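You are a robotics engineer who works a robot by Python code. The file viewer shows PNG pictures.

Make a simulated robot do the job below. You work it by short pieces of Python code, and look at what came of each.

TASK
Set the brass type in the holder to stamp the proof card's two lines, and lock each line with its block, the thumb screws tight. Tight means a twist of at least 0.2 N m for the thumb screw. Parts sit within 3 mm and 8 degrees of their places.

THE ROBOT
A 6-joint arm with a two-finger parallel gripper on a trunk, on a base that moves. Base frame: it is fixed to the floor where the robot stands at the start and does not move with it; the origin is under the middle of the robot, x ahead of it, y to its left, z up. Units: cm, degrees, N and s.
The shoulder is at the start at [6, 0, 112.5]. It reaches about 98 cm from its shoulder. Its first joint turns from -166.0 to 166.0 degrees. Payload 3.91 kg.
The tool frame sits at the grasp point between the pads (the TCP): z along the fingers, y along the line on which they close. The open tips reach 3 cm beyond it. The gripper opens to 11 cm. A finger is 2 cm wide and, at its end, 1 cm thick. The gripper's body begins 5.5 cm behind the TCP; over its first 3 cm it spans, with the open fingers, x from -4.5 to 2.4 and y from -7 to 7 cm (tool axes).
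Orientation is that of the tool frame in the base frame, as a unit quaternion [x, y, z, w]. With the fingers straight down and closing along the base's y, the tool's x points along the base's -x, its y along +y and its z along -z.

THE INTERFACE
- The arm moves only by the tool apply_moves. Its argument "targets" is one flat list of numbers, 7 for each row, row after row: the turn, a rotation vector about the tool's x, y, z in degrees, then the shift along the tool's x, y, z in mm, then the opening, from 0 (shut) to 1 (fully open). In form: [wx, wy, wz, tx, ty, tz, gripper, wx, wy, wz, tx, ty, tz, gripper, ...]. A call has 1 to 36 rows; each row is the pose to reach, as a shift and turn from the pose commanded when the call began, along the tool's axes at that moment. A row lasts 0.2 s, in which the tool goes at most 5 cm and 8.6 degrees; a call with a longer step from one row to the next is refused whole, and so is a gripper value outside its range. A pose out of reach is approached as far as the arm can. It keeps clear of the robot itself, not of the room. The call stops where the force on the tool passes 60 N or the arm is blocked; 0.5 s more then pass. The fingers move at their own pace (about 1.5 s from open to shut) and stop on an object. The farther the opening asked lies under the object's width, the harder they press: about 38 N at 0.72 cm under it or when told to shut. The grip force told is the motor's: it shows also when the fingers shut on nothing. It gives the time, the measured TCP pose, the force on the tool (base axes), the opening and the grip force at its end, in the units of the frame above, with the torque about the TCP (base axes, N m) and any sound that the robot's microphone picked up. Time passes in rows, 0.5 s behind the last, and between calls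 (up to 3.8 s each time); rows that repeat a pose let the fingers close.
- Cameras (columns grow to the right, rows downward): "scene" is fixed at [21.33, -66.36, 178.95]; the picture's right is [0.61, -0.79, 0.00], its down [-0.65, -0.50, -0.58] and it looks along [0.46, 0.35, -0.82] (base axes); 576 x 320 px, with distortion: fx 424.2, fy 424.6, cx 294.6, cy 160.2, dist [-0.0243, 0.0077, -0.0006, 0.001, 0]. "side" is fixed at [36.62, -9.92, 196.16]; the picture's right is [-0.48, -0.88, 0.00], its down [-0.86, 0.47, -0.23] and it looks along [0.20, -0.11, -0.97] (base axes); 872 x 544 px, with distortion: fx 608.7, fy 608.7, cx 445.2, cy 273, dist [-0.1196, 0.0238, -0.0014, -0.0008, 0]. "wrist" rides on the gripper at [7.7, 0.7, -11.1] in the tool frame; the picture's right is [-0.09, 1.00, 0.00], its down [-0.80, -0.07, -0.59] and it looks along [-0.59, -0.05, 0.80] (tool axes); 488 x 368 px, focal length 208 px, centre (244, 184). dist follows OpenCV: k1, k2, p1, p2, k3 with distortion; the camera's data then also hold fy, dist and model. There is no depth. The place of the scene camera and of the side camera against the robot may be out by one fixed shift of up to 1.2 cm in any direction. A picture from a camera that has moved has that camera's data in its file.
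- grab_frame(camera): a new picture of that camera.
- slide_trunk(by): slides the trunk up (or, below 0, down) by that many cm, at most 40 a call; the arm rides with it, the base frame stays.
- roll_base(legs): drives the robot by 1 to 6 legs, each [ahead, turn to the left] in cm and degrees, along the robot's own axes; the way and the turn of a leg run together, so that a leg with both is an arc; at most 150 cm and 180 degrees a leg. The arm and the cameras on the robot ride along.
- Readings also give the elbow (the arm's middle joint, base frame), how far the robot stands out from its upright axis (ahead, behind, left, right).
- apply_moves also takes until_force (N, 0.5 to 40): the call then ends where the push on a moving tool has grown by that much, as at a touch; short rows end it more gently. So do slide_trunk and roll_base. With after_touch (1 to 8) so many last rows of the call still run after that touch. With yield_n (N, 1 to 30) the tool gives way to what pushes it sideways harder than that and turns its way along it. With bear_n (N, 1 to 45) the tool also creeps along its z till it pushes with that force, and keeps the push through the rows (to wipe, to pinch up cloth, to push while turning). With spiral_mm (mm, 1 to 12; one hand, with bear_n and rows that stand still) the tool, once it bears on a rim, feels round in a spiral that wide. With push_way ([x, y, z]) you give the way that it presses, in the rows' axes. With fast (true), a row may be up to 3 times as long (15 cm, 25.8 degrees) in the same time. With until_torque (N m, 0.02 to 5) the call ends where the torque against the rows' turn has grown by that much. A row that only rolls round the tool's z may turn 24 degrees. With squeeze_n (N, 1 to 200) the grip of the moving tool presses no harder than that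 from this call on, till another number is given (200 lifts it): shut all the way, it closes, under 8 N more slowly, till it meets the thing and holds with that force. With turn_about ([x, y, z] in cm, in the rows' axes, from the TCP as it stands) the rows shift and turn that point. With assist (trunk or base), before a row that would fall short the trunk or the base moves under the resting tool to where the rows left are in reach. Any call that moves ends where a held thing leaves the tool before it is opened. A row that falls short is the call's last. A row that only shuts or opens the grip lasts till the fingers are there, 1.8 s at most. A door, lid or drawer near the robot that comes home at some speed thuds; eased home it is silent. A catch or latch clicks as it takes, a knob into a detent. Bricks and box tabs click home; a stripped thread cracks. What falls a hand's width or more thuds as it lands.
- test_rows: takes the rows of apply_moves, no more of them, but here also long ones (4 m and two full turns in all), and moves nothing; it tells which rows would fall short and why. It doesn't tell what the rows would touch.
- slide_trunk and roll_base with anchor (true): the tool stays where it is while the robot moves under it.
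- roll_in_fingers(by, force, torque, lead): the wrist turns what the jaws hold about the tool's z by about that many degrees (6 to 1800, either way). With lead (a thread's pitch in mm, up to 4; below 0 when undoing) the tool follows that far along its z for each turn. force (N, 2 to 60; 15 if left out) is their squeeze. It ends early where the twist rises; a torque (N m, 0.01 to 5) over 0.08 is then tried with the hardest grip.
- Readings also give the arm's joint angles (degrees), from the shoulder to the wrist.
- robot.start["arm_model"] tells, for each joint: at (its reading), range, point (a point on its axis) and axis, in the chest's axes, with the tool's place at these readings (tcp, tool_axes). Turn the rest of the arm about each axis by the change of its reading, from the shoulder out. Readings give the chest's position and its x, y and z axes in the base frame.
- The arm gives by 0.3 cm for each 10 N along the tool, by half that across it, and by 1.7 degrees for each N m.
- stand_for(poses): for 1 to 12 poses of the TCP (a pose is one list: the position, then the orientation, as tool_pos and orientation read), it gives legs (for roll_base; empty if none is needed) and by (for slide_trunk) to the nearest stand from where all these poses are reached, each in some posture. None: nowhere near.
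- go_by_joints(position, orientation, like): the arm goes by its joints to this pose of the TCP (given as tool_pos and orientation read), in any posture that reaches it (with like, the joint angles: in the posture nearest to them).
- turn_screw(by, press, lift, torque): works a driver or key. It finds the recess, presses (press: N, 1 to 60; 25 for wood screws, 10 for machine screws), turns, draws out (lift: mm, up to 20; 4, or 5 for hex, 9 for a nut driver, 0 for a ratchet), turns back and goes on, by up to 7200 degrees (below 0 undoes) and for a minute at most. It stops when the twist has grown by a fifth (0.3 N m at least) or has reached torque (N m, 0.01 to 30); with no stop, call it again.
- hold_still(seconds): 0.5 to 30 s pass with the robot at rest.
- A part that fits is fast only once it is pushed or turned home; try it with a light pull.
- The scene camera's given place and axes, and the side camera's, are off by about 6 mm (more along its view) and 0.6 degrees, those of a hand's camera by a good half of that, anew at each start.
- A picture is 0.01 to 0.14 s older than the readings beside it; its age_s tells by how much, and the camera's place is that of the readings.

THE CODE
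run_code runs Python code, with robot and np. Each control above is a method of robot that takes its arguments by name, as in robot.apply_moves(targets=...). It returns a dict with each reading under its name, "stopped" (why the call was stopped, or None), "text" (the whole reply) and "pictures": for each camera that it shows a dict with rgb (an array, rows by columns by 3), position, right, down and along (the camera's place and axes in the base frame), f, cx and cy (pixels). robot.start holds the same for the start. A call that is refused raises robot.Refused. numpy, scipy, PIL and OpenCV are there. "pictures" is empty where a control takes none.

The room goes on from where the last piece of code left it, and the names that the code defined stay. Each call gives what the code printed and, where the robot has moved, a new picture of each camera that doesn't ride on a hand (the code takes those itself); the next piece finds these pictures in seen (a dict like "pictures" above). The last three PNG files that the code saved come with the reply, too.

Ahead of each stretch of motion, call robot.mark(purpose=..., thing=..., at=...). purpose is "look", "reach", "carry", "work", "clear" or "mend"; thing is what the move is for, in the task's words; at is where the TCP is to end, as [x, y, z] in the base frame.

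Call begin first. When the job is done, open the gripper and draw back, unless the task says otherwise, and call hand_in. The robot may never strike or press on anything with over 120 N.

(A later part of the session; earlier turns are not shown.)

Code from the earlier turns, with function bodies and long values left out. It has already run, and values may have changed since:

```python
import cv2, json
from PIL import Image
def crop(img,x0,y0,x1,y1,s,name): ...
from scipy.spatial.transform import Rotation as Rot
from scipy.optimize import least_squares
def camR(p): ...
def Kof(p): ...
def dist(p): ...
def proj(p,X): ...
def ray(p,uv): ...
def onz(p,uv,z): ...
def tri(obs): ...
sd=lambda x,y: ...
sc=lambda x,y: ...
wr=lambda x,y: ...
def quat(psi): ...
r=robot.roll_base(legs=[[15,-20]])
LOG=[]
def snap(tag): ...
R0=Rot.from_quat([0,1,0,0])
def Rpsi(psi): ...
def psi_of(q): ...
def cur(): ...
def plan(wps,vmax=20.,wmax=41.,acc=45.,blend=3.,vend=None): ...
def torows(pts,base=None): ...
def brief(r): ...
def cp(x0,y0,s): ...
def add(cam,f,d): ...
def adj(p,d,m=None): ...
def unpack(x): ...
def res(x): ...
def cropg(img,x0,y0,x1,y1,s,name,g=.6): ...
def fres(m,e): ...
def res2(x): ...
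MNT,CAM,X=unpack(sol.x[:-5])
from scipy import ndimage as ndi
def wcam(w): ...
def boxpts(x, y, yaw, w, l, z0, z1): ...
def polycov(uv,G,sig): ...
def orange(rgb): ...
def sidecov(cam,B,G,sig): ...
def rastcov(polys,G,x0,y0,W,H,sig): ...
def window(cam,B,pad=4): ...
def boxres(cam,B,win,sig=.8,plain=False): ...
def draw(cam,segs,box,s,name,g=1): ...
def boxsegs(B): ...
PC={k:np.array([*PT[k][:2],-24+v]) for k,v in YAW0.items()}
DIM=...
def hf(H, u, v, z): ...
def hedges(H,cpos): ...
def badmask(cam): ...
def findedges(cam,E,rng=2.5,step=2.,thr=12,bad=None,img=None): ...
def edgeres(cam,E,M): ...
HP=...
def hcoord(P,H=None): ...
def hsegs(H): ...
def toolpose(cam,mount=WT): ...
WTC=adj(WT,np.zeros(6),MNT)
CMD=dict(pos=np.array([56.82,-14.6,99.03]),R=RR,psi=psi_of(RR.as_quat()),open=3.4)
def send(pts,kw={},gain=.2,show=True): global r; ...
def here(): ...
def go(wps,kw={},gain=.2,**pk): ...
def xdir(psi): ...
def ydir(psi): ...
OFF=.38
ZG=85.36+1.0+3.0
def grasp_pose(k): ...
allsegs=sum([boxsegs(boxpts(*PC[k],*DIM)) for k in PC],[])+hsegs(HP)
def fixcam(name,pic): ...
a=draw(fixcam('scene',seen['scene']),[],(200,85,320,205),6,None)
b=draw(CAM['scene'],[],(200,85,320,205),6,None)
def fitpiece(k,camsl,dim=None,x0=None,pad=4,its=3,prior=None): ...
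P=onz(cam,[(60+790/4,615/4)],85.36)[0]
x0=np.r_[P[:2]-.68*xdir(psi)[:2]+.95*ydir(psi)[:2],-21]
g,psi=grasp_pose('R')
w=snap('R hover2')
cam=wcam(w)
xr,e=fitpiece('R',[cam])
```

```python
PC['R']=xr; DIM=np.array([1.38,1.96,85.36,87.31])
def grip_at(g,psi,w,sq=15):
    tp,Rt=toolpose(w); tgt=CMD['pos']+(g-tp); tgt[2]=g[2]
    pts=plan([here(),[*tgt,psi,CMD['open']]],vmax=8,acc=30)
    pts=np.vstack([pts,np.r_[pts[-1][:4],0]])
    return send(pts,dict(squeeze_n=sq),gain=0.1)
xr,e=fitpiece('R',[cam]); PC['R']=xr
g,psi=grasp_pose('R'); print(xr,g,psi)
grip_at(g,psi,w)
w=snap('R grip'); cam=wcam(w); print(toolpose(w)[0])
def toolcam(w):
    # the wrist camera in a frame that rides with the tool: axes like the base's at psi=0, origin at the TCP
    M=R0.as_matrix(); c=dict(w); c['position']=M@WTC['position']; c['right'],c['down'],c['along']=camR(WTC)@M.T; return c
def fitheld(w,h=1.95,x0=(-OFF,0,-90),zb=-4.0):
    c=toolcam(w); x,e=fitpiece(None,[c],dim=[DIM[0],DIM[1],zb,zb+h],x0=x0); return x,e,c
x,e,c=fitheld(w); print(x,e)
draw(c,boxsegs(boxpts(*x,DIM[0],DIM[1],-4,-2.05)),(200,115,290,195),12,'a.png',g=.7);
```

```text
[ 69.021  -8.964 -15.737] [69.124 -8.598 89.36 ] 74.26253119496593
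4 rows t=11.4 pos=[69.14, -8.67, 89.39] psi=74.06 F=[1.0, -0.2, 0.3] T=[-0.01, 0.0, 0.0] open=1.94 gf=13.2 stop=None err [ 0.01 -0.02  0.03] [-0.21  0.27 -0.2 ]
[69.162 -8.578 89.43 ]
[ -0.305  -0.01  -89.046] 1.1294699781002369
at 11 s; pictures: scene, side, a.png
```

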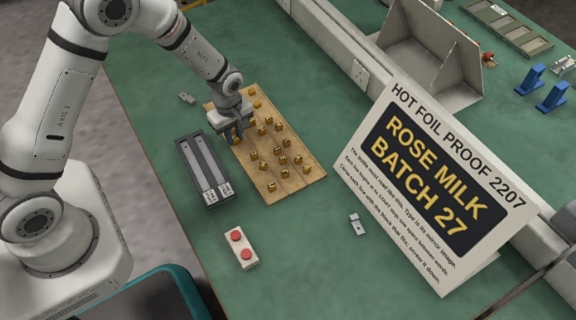

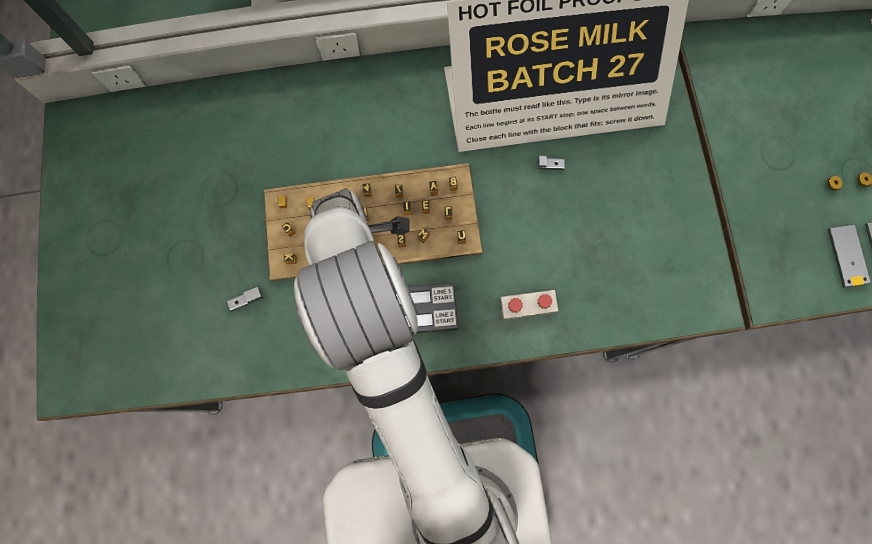

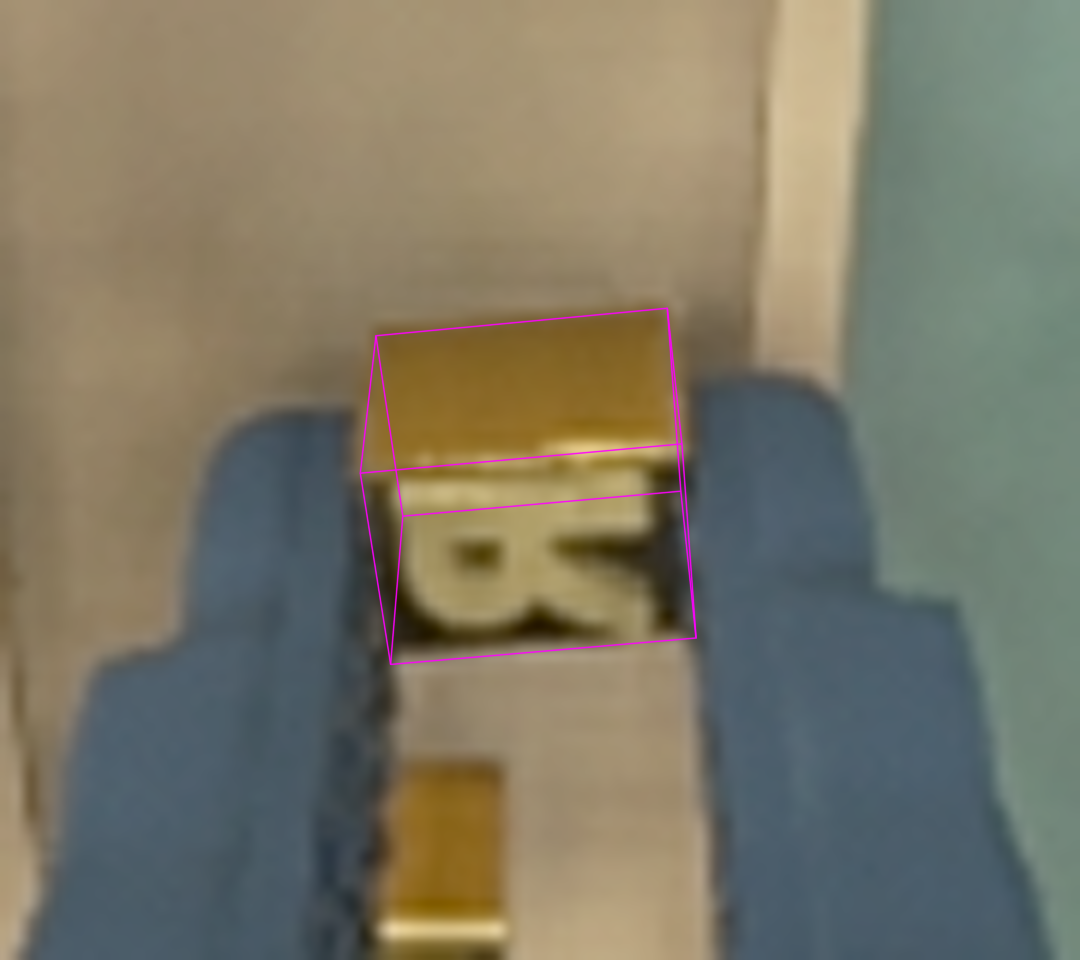

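```python
PSI=HP[2]+90; ZS=HP[3]-HP[4]+4.0; print(PSI,ZS)
def slotpose(u,line,z): return np.r_[hf(HP,u,-HP[6]*line,0)[:2],z]
ZH=HP[3]+4.0+.4
off=.33
tg=slotpose(.7+.25+off,0,ZH)
robot.mark(purpose='carry',thing='brass type R',at=[float(v) for v in slotpose(.7+off,0,ZS)])
p0=CMD['pos'].copy()
go([[p0[0],p0[1],94,CMD['psi'],0],[tg[0],tg[1],94,PSI,0],[*tg,PSI,0]],blend=[2.3,2.])
w=snap('R place'); cam=wcam(w); print(toolpose(w)[0],hcoord(toolpose(w)[0]))
x,e,c=fitheld(w); print(x,e)
draw(cam,hsegs(HP),(130,10,380,220),5,'a.png'); draw(c,boxsegs(boxpts(*x,DIM[0],DIM[1],-4,-2.05)),(200,105,290,195),12,'b.png',g=.7);
```

```text
66.6652847103258 90.43253898431072
8 rows t=13.5 pos=[56.93, -14.93, 91.58] psi=66.90 F=[-0.3, 0.4, -1.2] T=[-0.02, 0.0, -0.01] open=1.93 gf=13.1 stop=None err [0.14 0.09 0.04] [-0.1  -0.06  0.24]
[ 56.898 -15.054  91.535] [1.291 0.114 4.397]
[ -0.392  -0.029 -90.427] 2.610150918991431
at 13 s; pictures: scene, side, a.png, b.png
```

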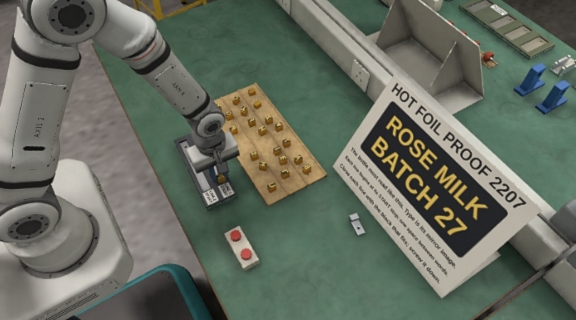

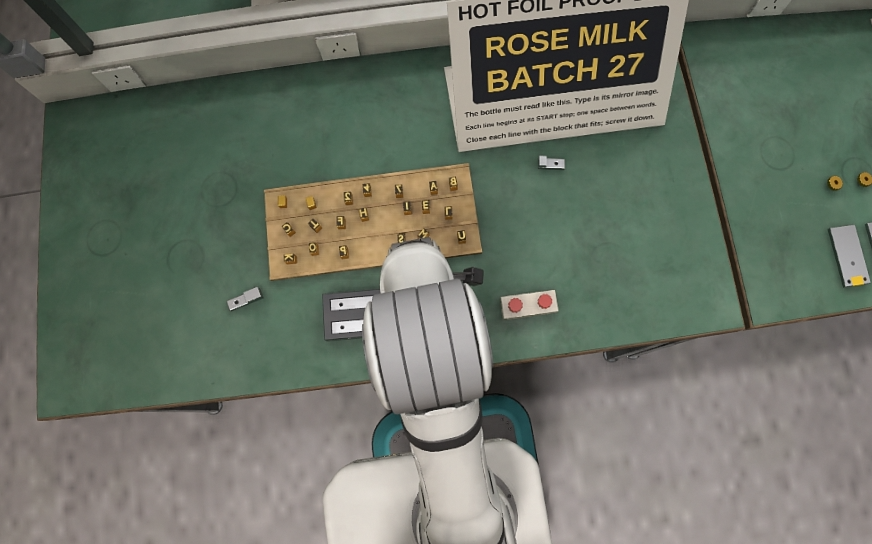

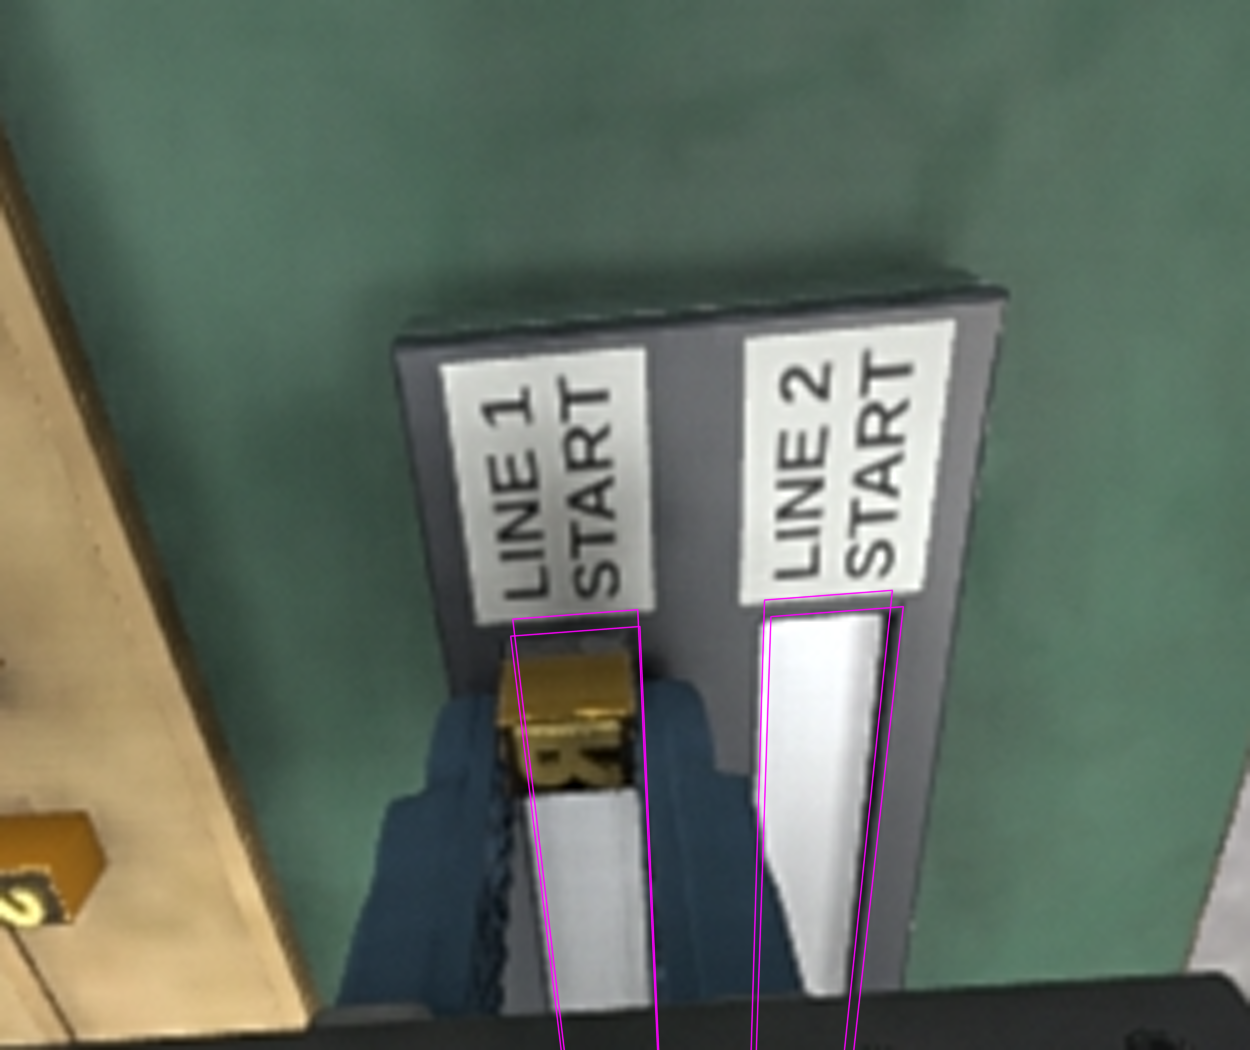

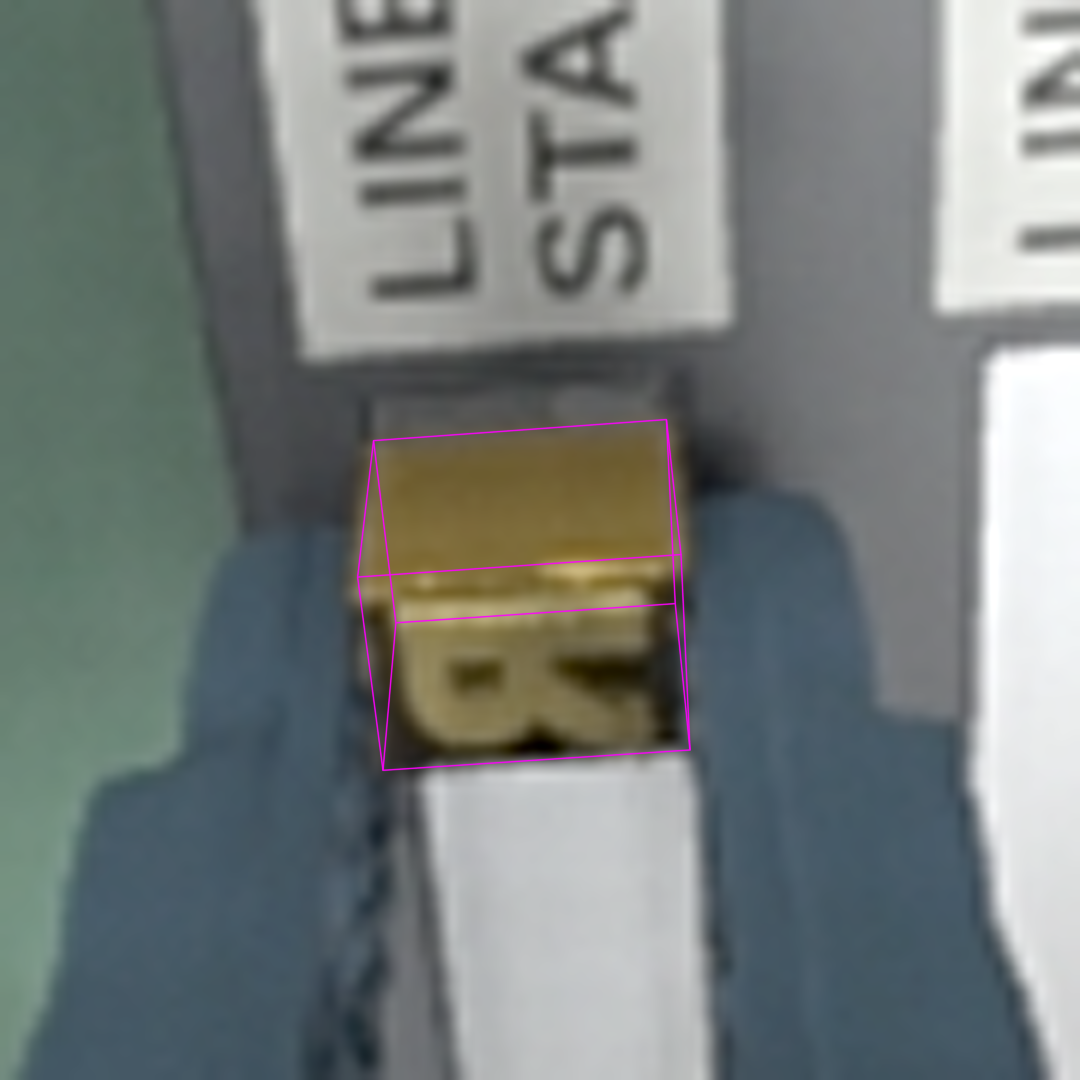

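```python
def oedges(H):
    vf,vn=H[11],H[12]; n=hf(H,0,1,0)-hf(H,0,0,0)
    return [(hf(H,-4.2,vf,-.05),hf(H,19,vf,-.05),n),(hf(H,-4.2,vn,-.05),hf(H,19,vn,-.05),-n)]
def green(cam):
    a=cam['rgb'].astype(float); return a[...,1]-(a[...,0]+a[...,2])/2
def fingermask(cam):
    m=np.zeros((368,488),np.uint8); o=cam['open']/2
    for s in(-1,1):
        for (t,z0,z1) in((1.0,3.05,-5.5),(1.6,.6,-5.5)):
            P=[[x,s*y,z] for x in(-1,1) for y in(o,o+t) for z in(z0,z1)]
            cv2.fillConvexPoly(m,cv2.convexHull(np.round(proj(WTC,P)).astype(np.int32)),1)
    return ndi.binary_dilation(m>0,iterations=3)
def hmeasure(cam,H,rng,extra=None):
    bad=badmask(cam)
    if 'open' in cam: bad=bad|fingermask(cam)
    if extra is not None: bad=bad|extra
    M=findedges(cam,hedges(H,cam['position']),rng=rng,bad=bad)
    v=hcoord(cam['position'],H)[1]; O=[]
    if 'tag' in cam:
        O=[m for m in findedges(cam,oedges(H),rng=rng,bad=bad,img=green(cam),thr=4,step=3) if (m[0]==0 and v<H[11]) or (m[0]==1 and v>H[12])]
    return M,O
def hres(cam,H,MO,cpos):
    return np.r_[edgeres(cam,hedges(H,cpos),MO[0])/.25,edgeres(cam,oedges(H),MO[1])/.4]
def adjt(cam,d):
    # shift and turn about the TCP
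    tp,_=toolpose(cam,WTC); q=adj(cam,np.r_[0,0,0,d[3:]]); q['position']=tp+d[:3]+Rot.from_rotvec(d[3:],degrees=True).apply(cam['position']-tp); return q
def heldmask(w,B):
    m=np.zeros((368,488),np.uint8); cv2.fillConvexPoly(m,cv2.convexHull(np.round(proj(toolcam(w),B)).astype(np.int32)),1); return ndi.binary_dilation(m>0,iterations=4)
HM=heldmask(w,boxpts(-.35,0,-90,1.4,2,-4,-1.9))
HP=np.r_[HP[:11],2.05,-6.25]
vs=[CAM['side'],CAM['scene'],CAM[1]]+[wcam(LOG[i]) for i in(3,4,5,7)]; D=np.zeros((len(vs),6))
print([l['tag'] for l in LOG])
for it in range(3):
    A=lambda i,d: adjt(vs[i],d) if i>=2 else adj(vs[i],d)
    MO=[hmeasure(A(i,D[i]),HP,3 if it==0 else 1.5,HM if i==6 else None) for i in range(len(vs))]
    def rr(x):
        o=[]
        for i in range(len(vs)):
            d=x[13+6*i:19+6*i]; o+=[.5*hres(A(i,d),x[:13],MO[i],vs[i]['position']),d[:3]/.07,d[3:]/(.15 if i>=2 else .03)]
        return np.concatenate(o)
    s_=least_squares(rr,np.r_[HP,D.ravel()],loss='soft_l1'); HP=s_.x[:13]; D=s_.x[13:].reshape(-1,6)
print(HP);print(D,[(len(a),len(b)) for a,b in MO],np.sqrt(np.mean(s_.fun**2)))
def locate(w,extra=None,show=True):
    cam=wcam(w); d=np.zeros(6)
    for it in range(3):
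        mo=hmeasure(adjt(cam,d),HP,3 if it==0 else 1.5,extra)
        s=least_squares(lambda d:np.r_[.5*hres(adjt(cam,d),HP,mo,cam['position']),d[:3]/.08,d[3:]/.15],d,loss='soft_l1'); d=s.x
    c=adjt(cam,d); tp,Rt=toolpose(c,WTC); tip=tp+Rt.apply([0,0,4.])
    if show: print('locate n',len(mo[0]),len(mo[1]),'rms %.2f'%np.sqrt(np.mean(s.fun**2)),'tcp',hcoord(tp),'foot',hcoord(tip),'rot',(Rt*Rpsi(HP[2]+90).inv()).as_rotvec(degrees=True),'cmd',hcoord(CMD['pos']))
    return c,tp,Rt
c,tp,Rt=locate(w,HM)
draw(c,hsegs(HP)+[np.array(e[:2]) for e in oedges(HP)],(190,50,350,215),7,'a.png');
```

```text
['start', 'stand', 'way1', 'way2', 'R hover', 'R hover2', 'R grip', 'R place']
[ 56.335 -16.193 -23.364  87.138   0.636   2.106   4.2    18.162  -4.183  -0.343   1.422   2.098  -6.321]
[[ 0.018 -0.021  0.012 -0.007 -0.01  -0.005]
 [ 0.045  0.002  0.021  0.004 -0.016 -0.011]
 [ 0.011  0.024  0.011 -0.051 -0.116  0.013]
 [ 0.03   0.005 -0.006  0.076 -0.051 -0.028]
 [-0.061  0.021 -0.002  0.117 -0.223  0.082]
 [ 0.01   0.013 -0.017  0.208 -0.207  0.089]
 [-0.103 -0.053 -0.019  0.354 -0.037  0.068]] [(255, 0), (134, 0), (220, 35), (273, 78), (270, 37), (282, 45), (226, 46)] 0.3014278752905536
locate n 226 46 rms 0.34 tcp [ 1.18  -0.009  4.378] foot [ 1.2   -0.004  0.379] rot [ 0.238 -0.188  0.303] cmd [ 1.286 -0.03   4.408]
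at 13 s; pictures: a.png
```

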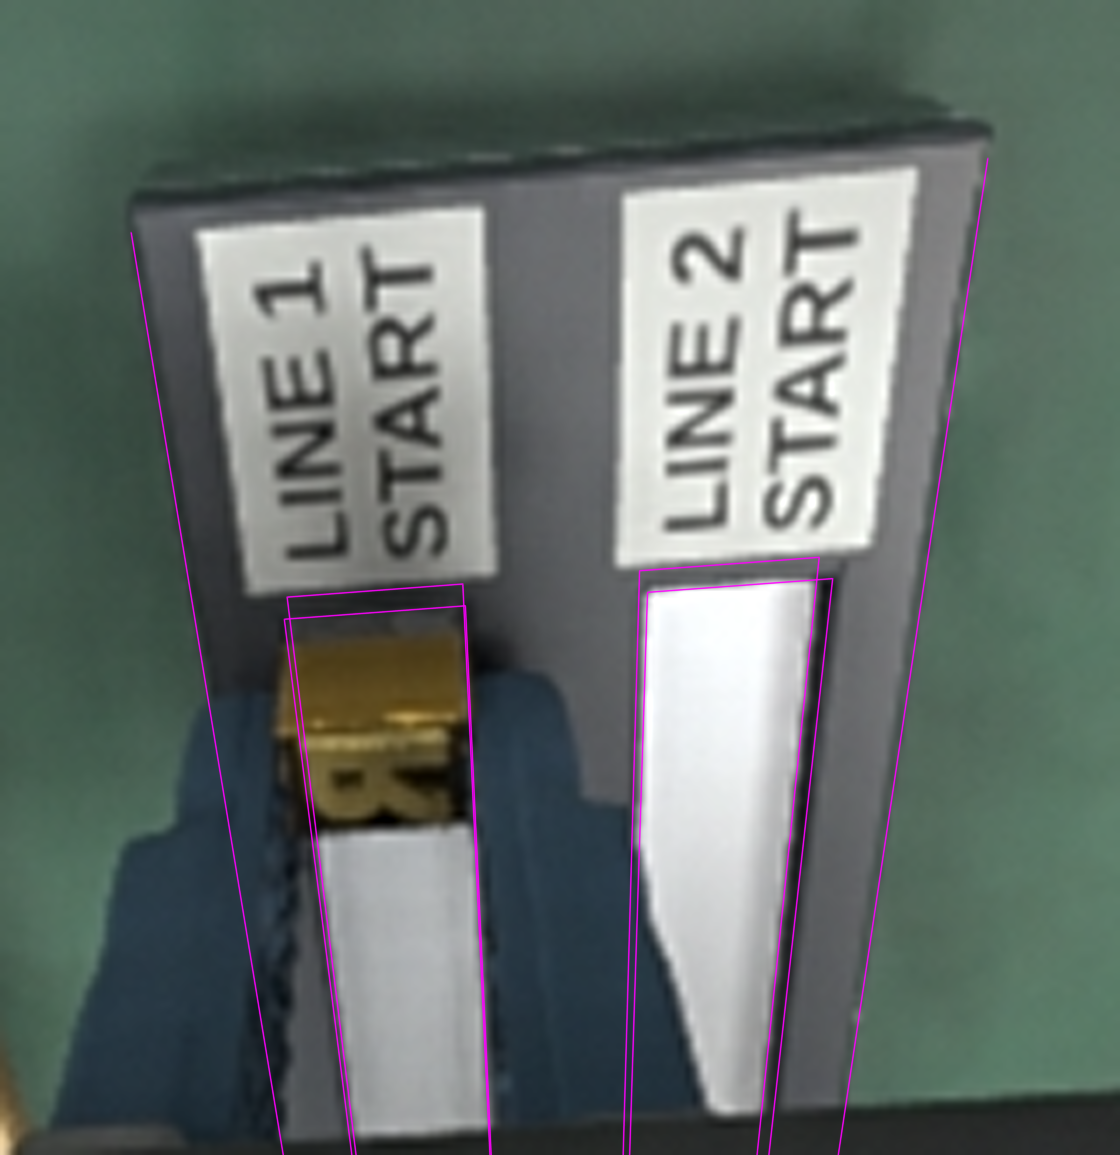

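```python
def hvec(u,v,z): return hf(HP,u,v,z)-hf(HP,0,0,0)
def hforce(): 
    F_=np.array(r['force']); return np.array([F_@hvec(1,0,0),F_@hvec(0,1,0),F_[2]])
def insert(foot,line,uface,off,dz_extra=0.,press=.04,hw=.7,guard=6,dpsi=0.):
    # foot: holder coords of the point 4 cm down the tool; uface: where the piece's START-side face is to end
    dv=-HP[6]*line-foot[1]-.01; face=foot[0]-off-hw; du=uface-press-face; dz=-HP[4]-foot[2]+dz_extra
    p=CMD['pos'].copy(); ps=CMD['psi']+dpsi; d0=max(0,uface+.12-face)
    steps=[(d0,dv,-.1),(d0,dv,.3*dz),(d0,dv,.55*dz),(d0,dv,.78*dz),(d0+.3*(du-d0),dv,dz+.08),(d0+.7*(du-d0),dv,dz+.05),(du,dv,dz)]
    print('insert du %.2f dv %.2f dz %.2f'%(du,dv,dz))
    send([[*(p+hvec(*s)),ps,0] for s in steps],dict(until_force=guard),gain=0.); print('force u,v,z',hforce())
foot=hcoord(tp+Rt.apply([0,0,4.]))
insert(foot,0,0.,.34,dpsi=-.2)
w=snap('R seated'); c,tp,Rt=locate(w,HM)
draw(c,hsegs(HP),(190,90,350,215),8,'a.png',g=.7);
```

```text
insert du -0.20 dv -0.01 dz -1.01
7 rows t=15.7 pos=[56.65, -15.07, 90.6] psi=66.43 F=[-0.1, 0.8, 1.7] T=[0.07, 0.05, 0.0] open=1.93 gf=13.1 stop=stopped in row 7: the force on the tool changed by as much as was asked; the commanded pose now lies on the row's line, as far along as the tool got err [-0.08  0.11  0.07] [-0.1  -0.06 -0.09]
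force u,v,z [ 0.695 -0.409  1.7  ]
locate n 211 43 rms 0.35 tcp [1.086 0.015 3.488] foot [ 1.108  0.013 -0.512] rot [ 0.314 -0.1   -0.17 ] cmd [ 1.156 -0.156  3.462]
at 16 s; pictures: scene, side, a.png
```

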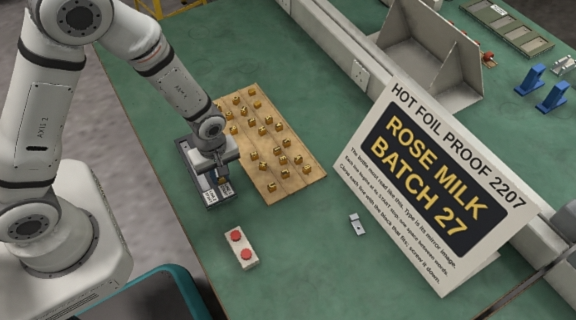

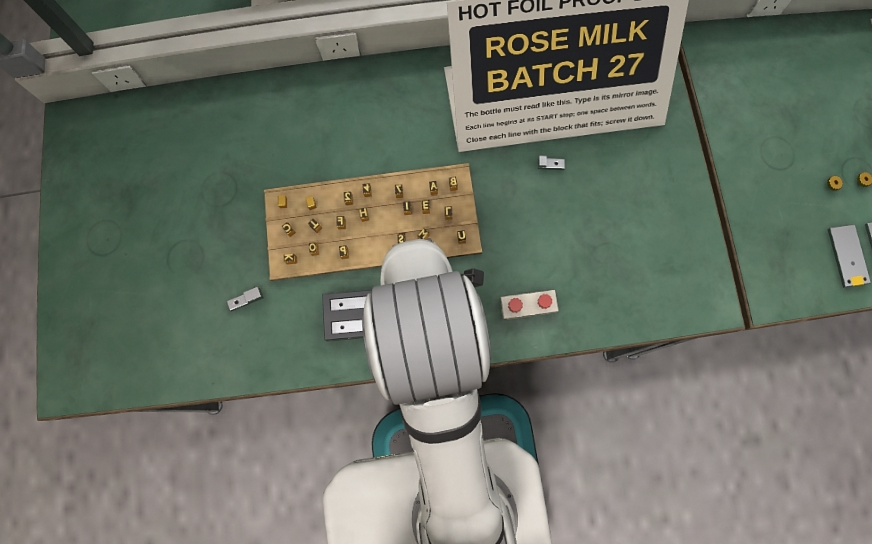

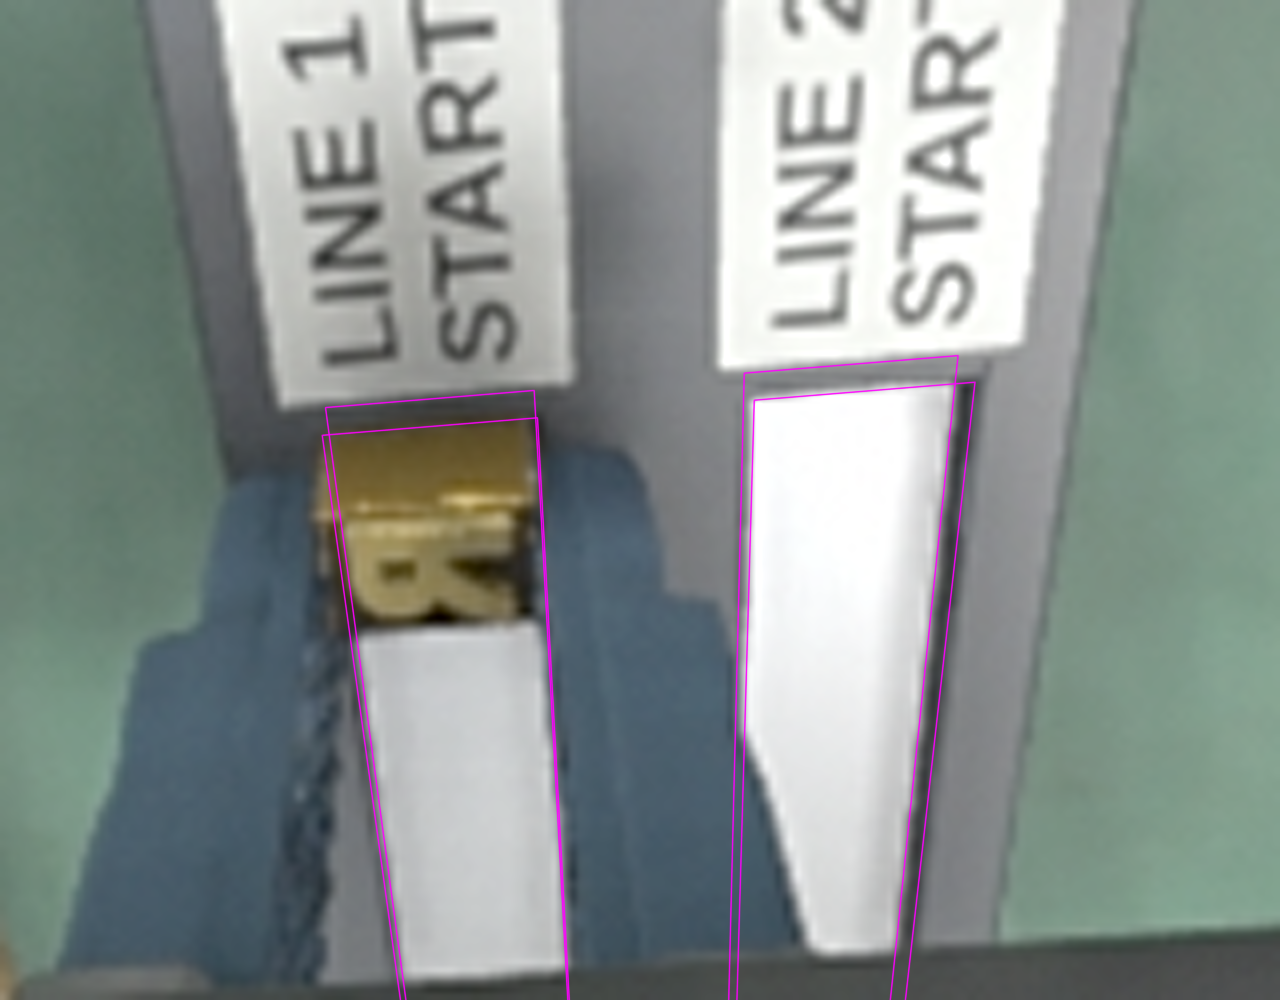

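```python
OPEN=3.3; ZT=93.6
def sync(tp,Rt=None):
    CMD['pos']=np.array(tp,float)
def release(k):
    p=CMD['pos'].copy(); ps=CMD['psi']
    robot.mark(purpose='clear',thing=label(k),at=[float(v) for v in p+[0,0,1.8]])
    send([[*p,ps,OPEN],[*(p+[0,0,.4]),ps,OPEN],[*(p+[0,0,1.2]),ps,OPEN],[*(p+[0,0,1.8]),ps,OPEN]],gain=0.)
def label(k): return 'brass space' if k.startswith('sp') else 'brass type '+k[-1]
def dimof(k): return np.array([1.38,1.96,85.36,86.95]) if k.startswith('sp') else DIM
def contrast(cam,B):
    x0,y0,W,H,m=window(cam,B,4); f=orange(cam['rgb'][y0:y0+H,x0:x0+W]); sides,uv=sidecov(cam,B,None,.8)
    cs=rastcov([s for _,s in sides]+[uv[4:]],None,x0,y0,W,H,.8); s=sum(cs[:-1])
    return f[(s>.8)&m].mean()-f[(s+cs[-1]<.1)&m].mean()
def approach(k):
    g,psi=grasp_pose(k); robot.mark(purpose='reach',thing=label(k),at=[float(v) for v in g])
    p=CMD['pos'].copy()
    go([[p[0],p[1],ZT,CMD['psi'],OPEN],[g[0],g[1],ZT,psi,OPEN],[g[0],g[1],ZG+2.0,psi,OPEN]],blend=[1.3,2.2],gain=.1)
    w=snap(k+' hover'); cam=wcam(w); x,e=fitpiece(k,[cam],dim=dimof(k)); B=boxpts(*x,*dimof(k)); ct=contrast(cam,B)
    print(k,'fit',x,'moved',x-PC[k],'rms %.2f contrast %.0f'%(e,ct))
    ok=ct>20 and np.linalg.norm((x-PC[k])[:2])<.45 and abs(x[2]-PC[k][2])<10
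    im=draw(cam,boxsegs(B),(195,105,295,195),6,None,g=.8)
    return w,x,ok,im
for k in['O','K','C','T']:
    x,e=fitpiece(k,[CAM['side'],CAM['scene'],CAM[1]],pad=3); print(k,PC[k],x,e); PC[k]=x
sync(tp); CMD['R']=Rpsi(66.46); CMD['psi']=66.46
release('R')
w=snap('R left'); c,tp,Rt=locate(w); sync(tp); im0=draw(c,hsegs(HP),(195,85,295,175),6,None,g=.8)
w,x,ok,im=approach('O'); print(ok)
Image.fromarray(np.hstack([im0,im])).save('a.png'); crop(w['rgb'],0,0,488,230,3,'b.png')
```

```text
O [ 74.665  -1.3   -27.   ] [ 74.644  -1.373 -23.825] 1.2451477255392434
K [75.006  3.336 64.   ] [75.007  3.362 62.142] 1.4293258710126233
C [80.388  1.251  9.   ] [80.354  1.246 12.623] 1.3242959047913552
T [  78.697   -3.465 -164.   ] [  78.586   -3.509 -157.895] 1.2477216311703763
4 rows t=17.3 pos=[56.66, -15.09, 92.4] psi=66.43 F=[0.3, 0.5, -0.2] T=[-0.03, 0.0, 0.01] open=3.32 gf=0.1 stop=None err [-0.12  0.11 -0.03] [-0.1  -0.06 -0.03]
locate n 244 56 rms 0.41 tcp [1.061 0.055 5.175] foot [1.077 0.053 1.175] rot [ 0.224 -0.057 -0.189] cmd [1.086 0.015 5.288]
10 rows t=19.8 pos=[74.87, -0.89, 91.52] psi=66.43 F=[-0.1, -0.3, -1.3] T=[-0.02, 0.02, -0.02] open=3.32 gf=0.0 stop=None err [0.07 0.14 0.16] [-0.1  -0.06  0.25]
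O fit [ 74.834  -1.359 -21.714] moved [0.19  0.014 2.111] rms 0.95 contrast 35
True
at 20 s; pictures: scene, side, a.png, b.png
```

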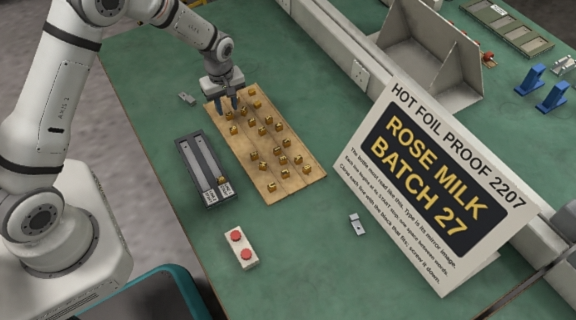

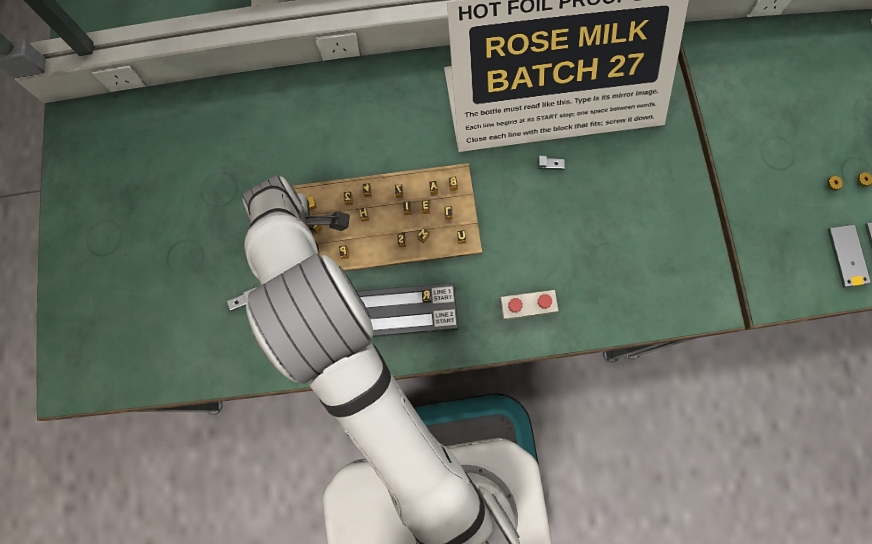

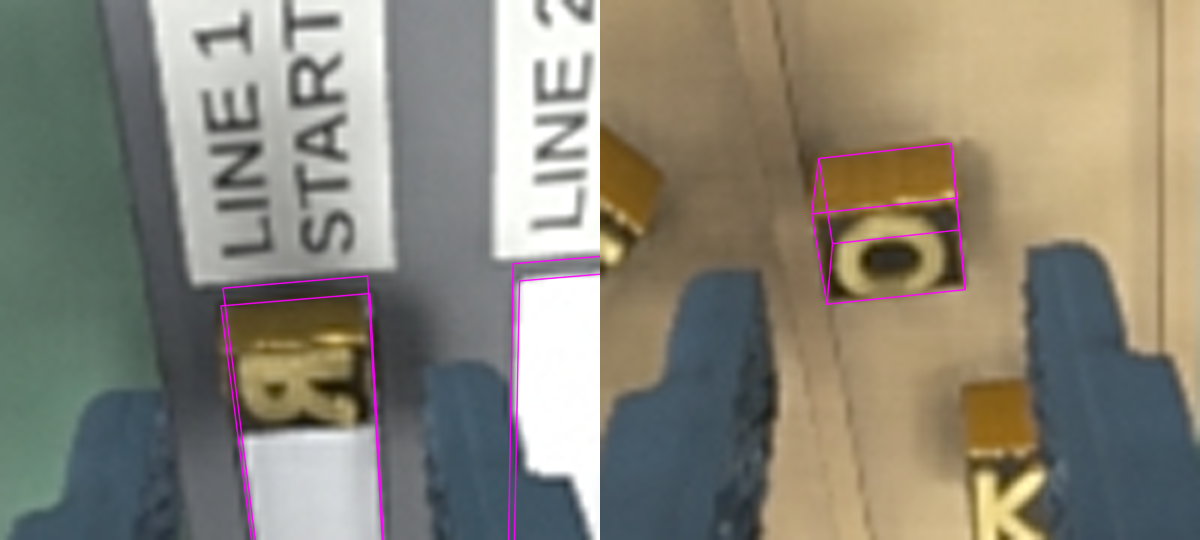

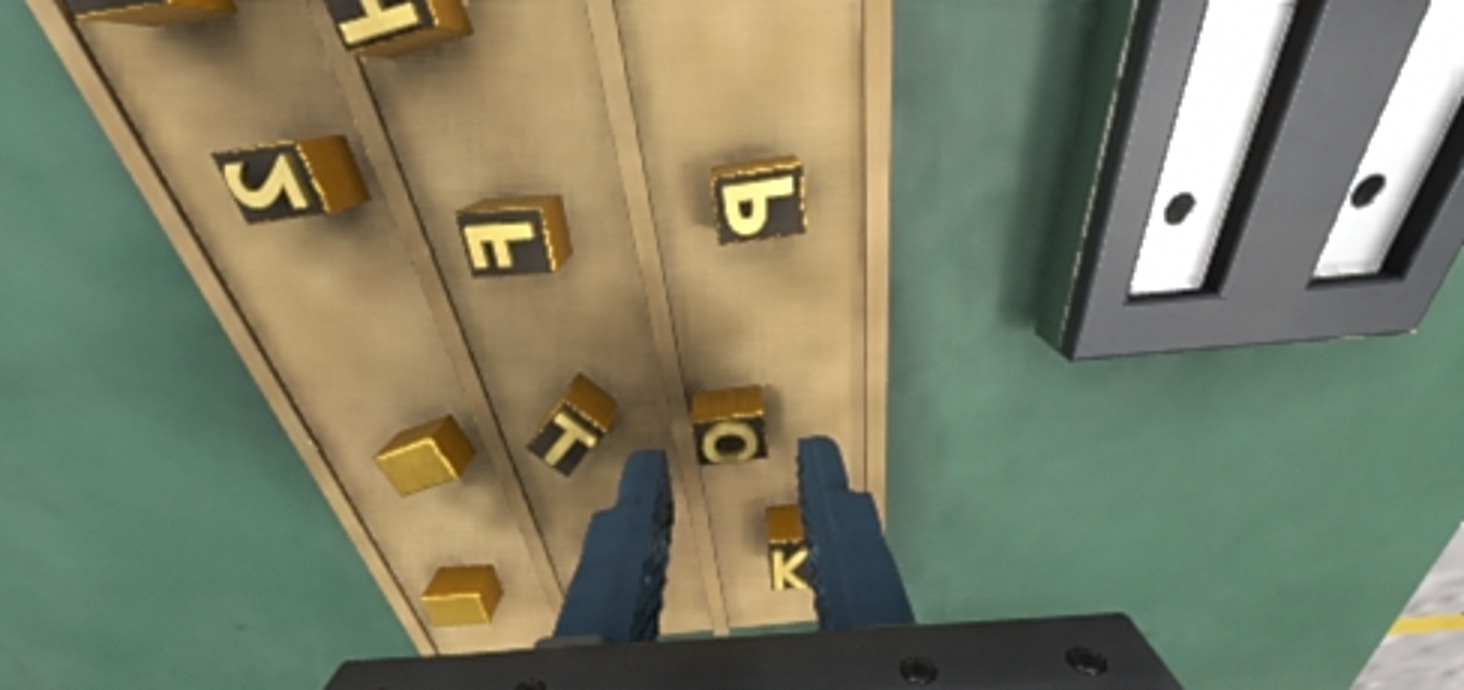

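```python
PITCH=1.4; PLACED=[]
def pick(k,w,x):
    PC[k]=x; g,psi=grasp_pose(k); psi+=360*round((CMD['psi']-psi)/360)
    grip_at(g,psi,w); w=snap(k+' grip')
    h=1.59 if k.startswith('sp') else 1.95
    xh,e,c=fitheld(w,h=h,zb=-4.05); print(k,'held',xh,'rms %.2f'%e,'z',toolpose(w)[0][2])
    im=draw(c,boxsegs(boxpts(*xh,DIM[0],DIM[1],-4.05,-4.05+h)),(205,115,285,195),6,None,g=.8)
    return -xh[0],im,(1.85<r['opening']<2.05)
def placedmask(cam):
    m=np.zeros((368,488),np.uint8)
    for (k,line,u) in PLACED:
        P=[hf(HP,u+a,-HP[6]*line+b,z) for a in(-.8,.8) for b in(-1.05,1.05) for z in(-.6,1.5)]
        if min((np.array(P)-cam['position'])@cam['along'])>2: cv2.fillConvexPoly(m,cv2.convexHull(np.round(proj(cam,P)).astype(np.int32)),1)
    return ndi.binary_dilation(m>0,iterations=3)
def carry(k,line,uface,off,gap=.22):
    PSI=HP[2]+90; tg=slotpose(uface+.7+gap+off,line,HP[3]+4.45)
    robot.mark(purpose='carry',thing=label(k),at=[float(v) for v in slotpose(uface+.7+off,line,HP[3]+3.5)])
    p0=CMD['pos'].copy(); t1=slotpose(uface+.7+gap+off+.5,line,94.2)
    go([[p0[0],p0[1],94.2,CMD['psi'],0],[*t1,PSI,0],[*tg,PSI,0]],blend=[2.2,1.3],gain=.1)
    w=snap(k+' place'); c,tp,Rt=locate(w,HM|placedmask(wcam(w))); sync(tp)
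    return w,c,hcoord(tp+Rt.apply([0,0,4.]))
def insert(foot,line,uface,off,zend=-.48,press=.05,hw=.7,guard=6):
    dv=-HP[6]*line-foot[1]-.01; face=foot[0]-off-hw; du=uface-press-face; dz=zend-foot[2]
    p=CMD['pos'].copy(); ps=CMD['psi']; d0=max(0,uface+.12-face)
    steps=[(d0,dv,-.1),(d0,dv,.35*dz),(d0,dv,.65*dz),(d0+.2*(du-d0),dv,dz+.12),(d0+.65*(du-d0),dv,dz+.08),(du,dv,dz+.04),(du,dv,dz)]
    print('insert du %.2f dv %.2f dz %.2f'%(du,dv,dz))
    send([[*(p+hvec(*s)),ps,0] for s in steps],dict(until_force=guard),gain=0.); print('force u,v,z',hforce())
PLACED.append(('R',0,.72))
off,im1,ok=pick('O',w,x); print(ok)
if ok:
    w,c,foot=carry('O',0,1.42,off)
    im2=draw(c,hsegs(HP),(205,95,285,175),6,None,g=.8); Image.fromarray(np.hstack([im1,im2])).save('a.png')
```

```text
4 rows t=21.9 pos=[75.04, -0.97, 89.58] psi=68.24 F=[0.6, -0.3, -0.3] T=[-0.03, 0.01, 0.02] open=1.94 gf=14.1 stop=None err [0.19 0.13 0.22] [ 0.    0.   -0.05]
O held [ -0.469  -0.035 -89.8  ] rms 0.97 z 89.45713539916102
True
10 rows t=24.5 pos=[57.43, -13.32, 91.48] psi=66.84 F=[-0.6, -0.4, -0.9] T=[0.02, -0.02, -0.01] open=1.94 gf=13.4 stop=None err [-0.02  0.29 -0.11] [0.  0.  0.2]
locate n 245 60 rms 0.35 tcp [ 2.908 -0.075  4.373] foot [ 2.928 -0.084  0.373] rot [0.322 0.012 0.322] cmd [ 2.835 -0.013  4.439]
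at 25 s; pictures: scene, side, a.png
```

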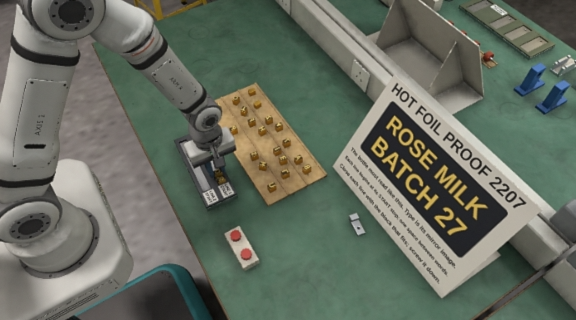

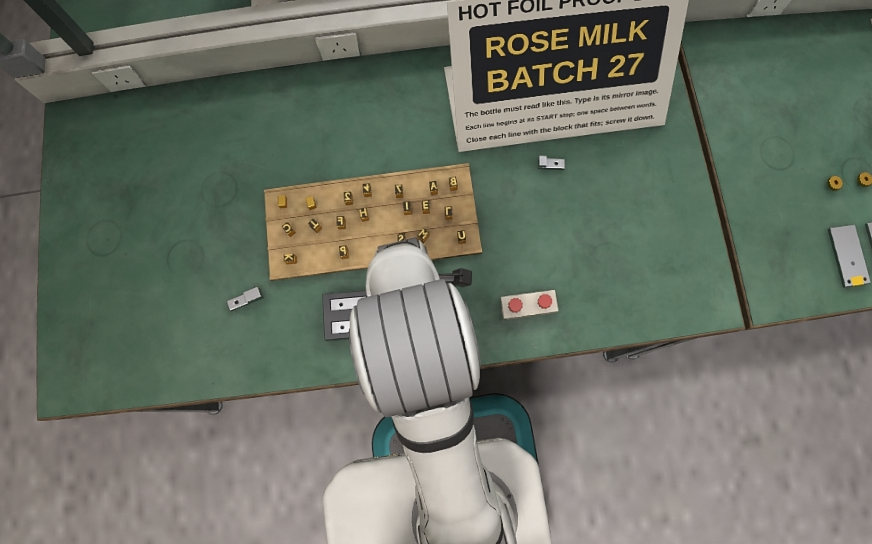

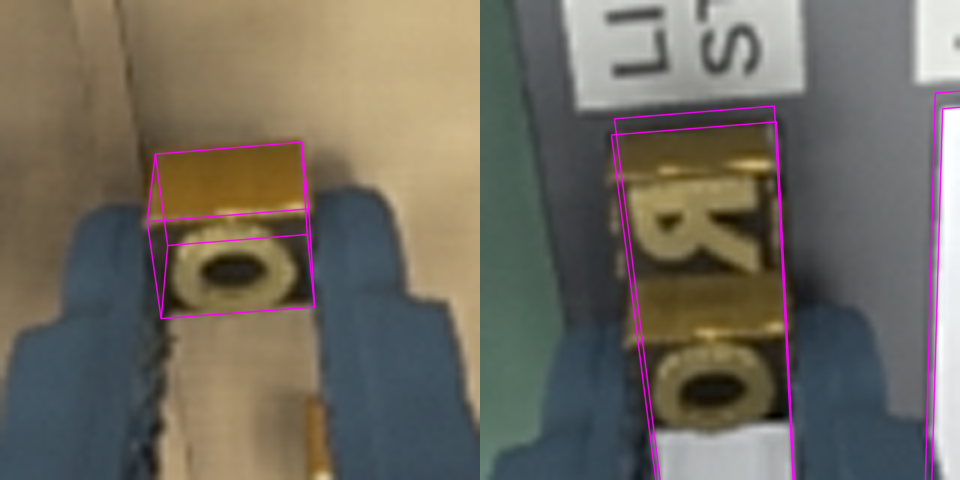

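```python
foot[1]+=.01
insert(foot,0,1.40,off,zend=-.45,press=.03)
w=snap('O seated'); c,tp,Rt=locate(w,HM|placedmask(wcam(w)))
def pbox(u,line,h=1.98): 
    p=hf(HP,u,-HP[6]*line,0); return boxpts(p[0],p[1],HP[2],1.4,2.0,HP[3]-.6,HP[3]-.6+h)
draw(c,hsegs(HP)+[pbox(.7,0)[[4,5,6,7,4]],pbox(2.1,0)[[4,5,6,7,4]]],(200,85,290,175),12,'a.png',g=.7);
```

```text
insert du -0.39 dv 0.06 dz -0.82
7 rows t=26.3 pos=[57.45, -13.71, 90.8] psi=66.59 F=[0.1, 4.0, 0.8] T=[0.15, 0.01, -0.06] open=1.94 gf=13.8 stop=None err [0.13 0.17 0.11] [ 0.25  0.03 -0.07]
force u,v,z [ 3.712 -1.495  0.8  ]
locate n 242 57 rms 0.35 tcp [2.564 0.023 3.647] foot [ 2.604  0.012 -0.353] rot [ 0.587 -0.079  0.157] cmd [ 2.519 -0.01   3.55 ]
at 26 s; pictures: scene, side, a.png
```

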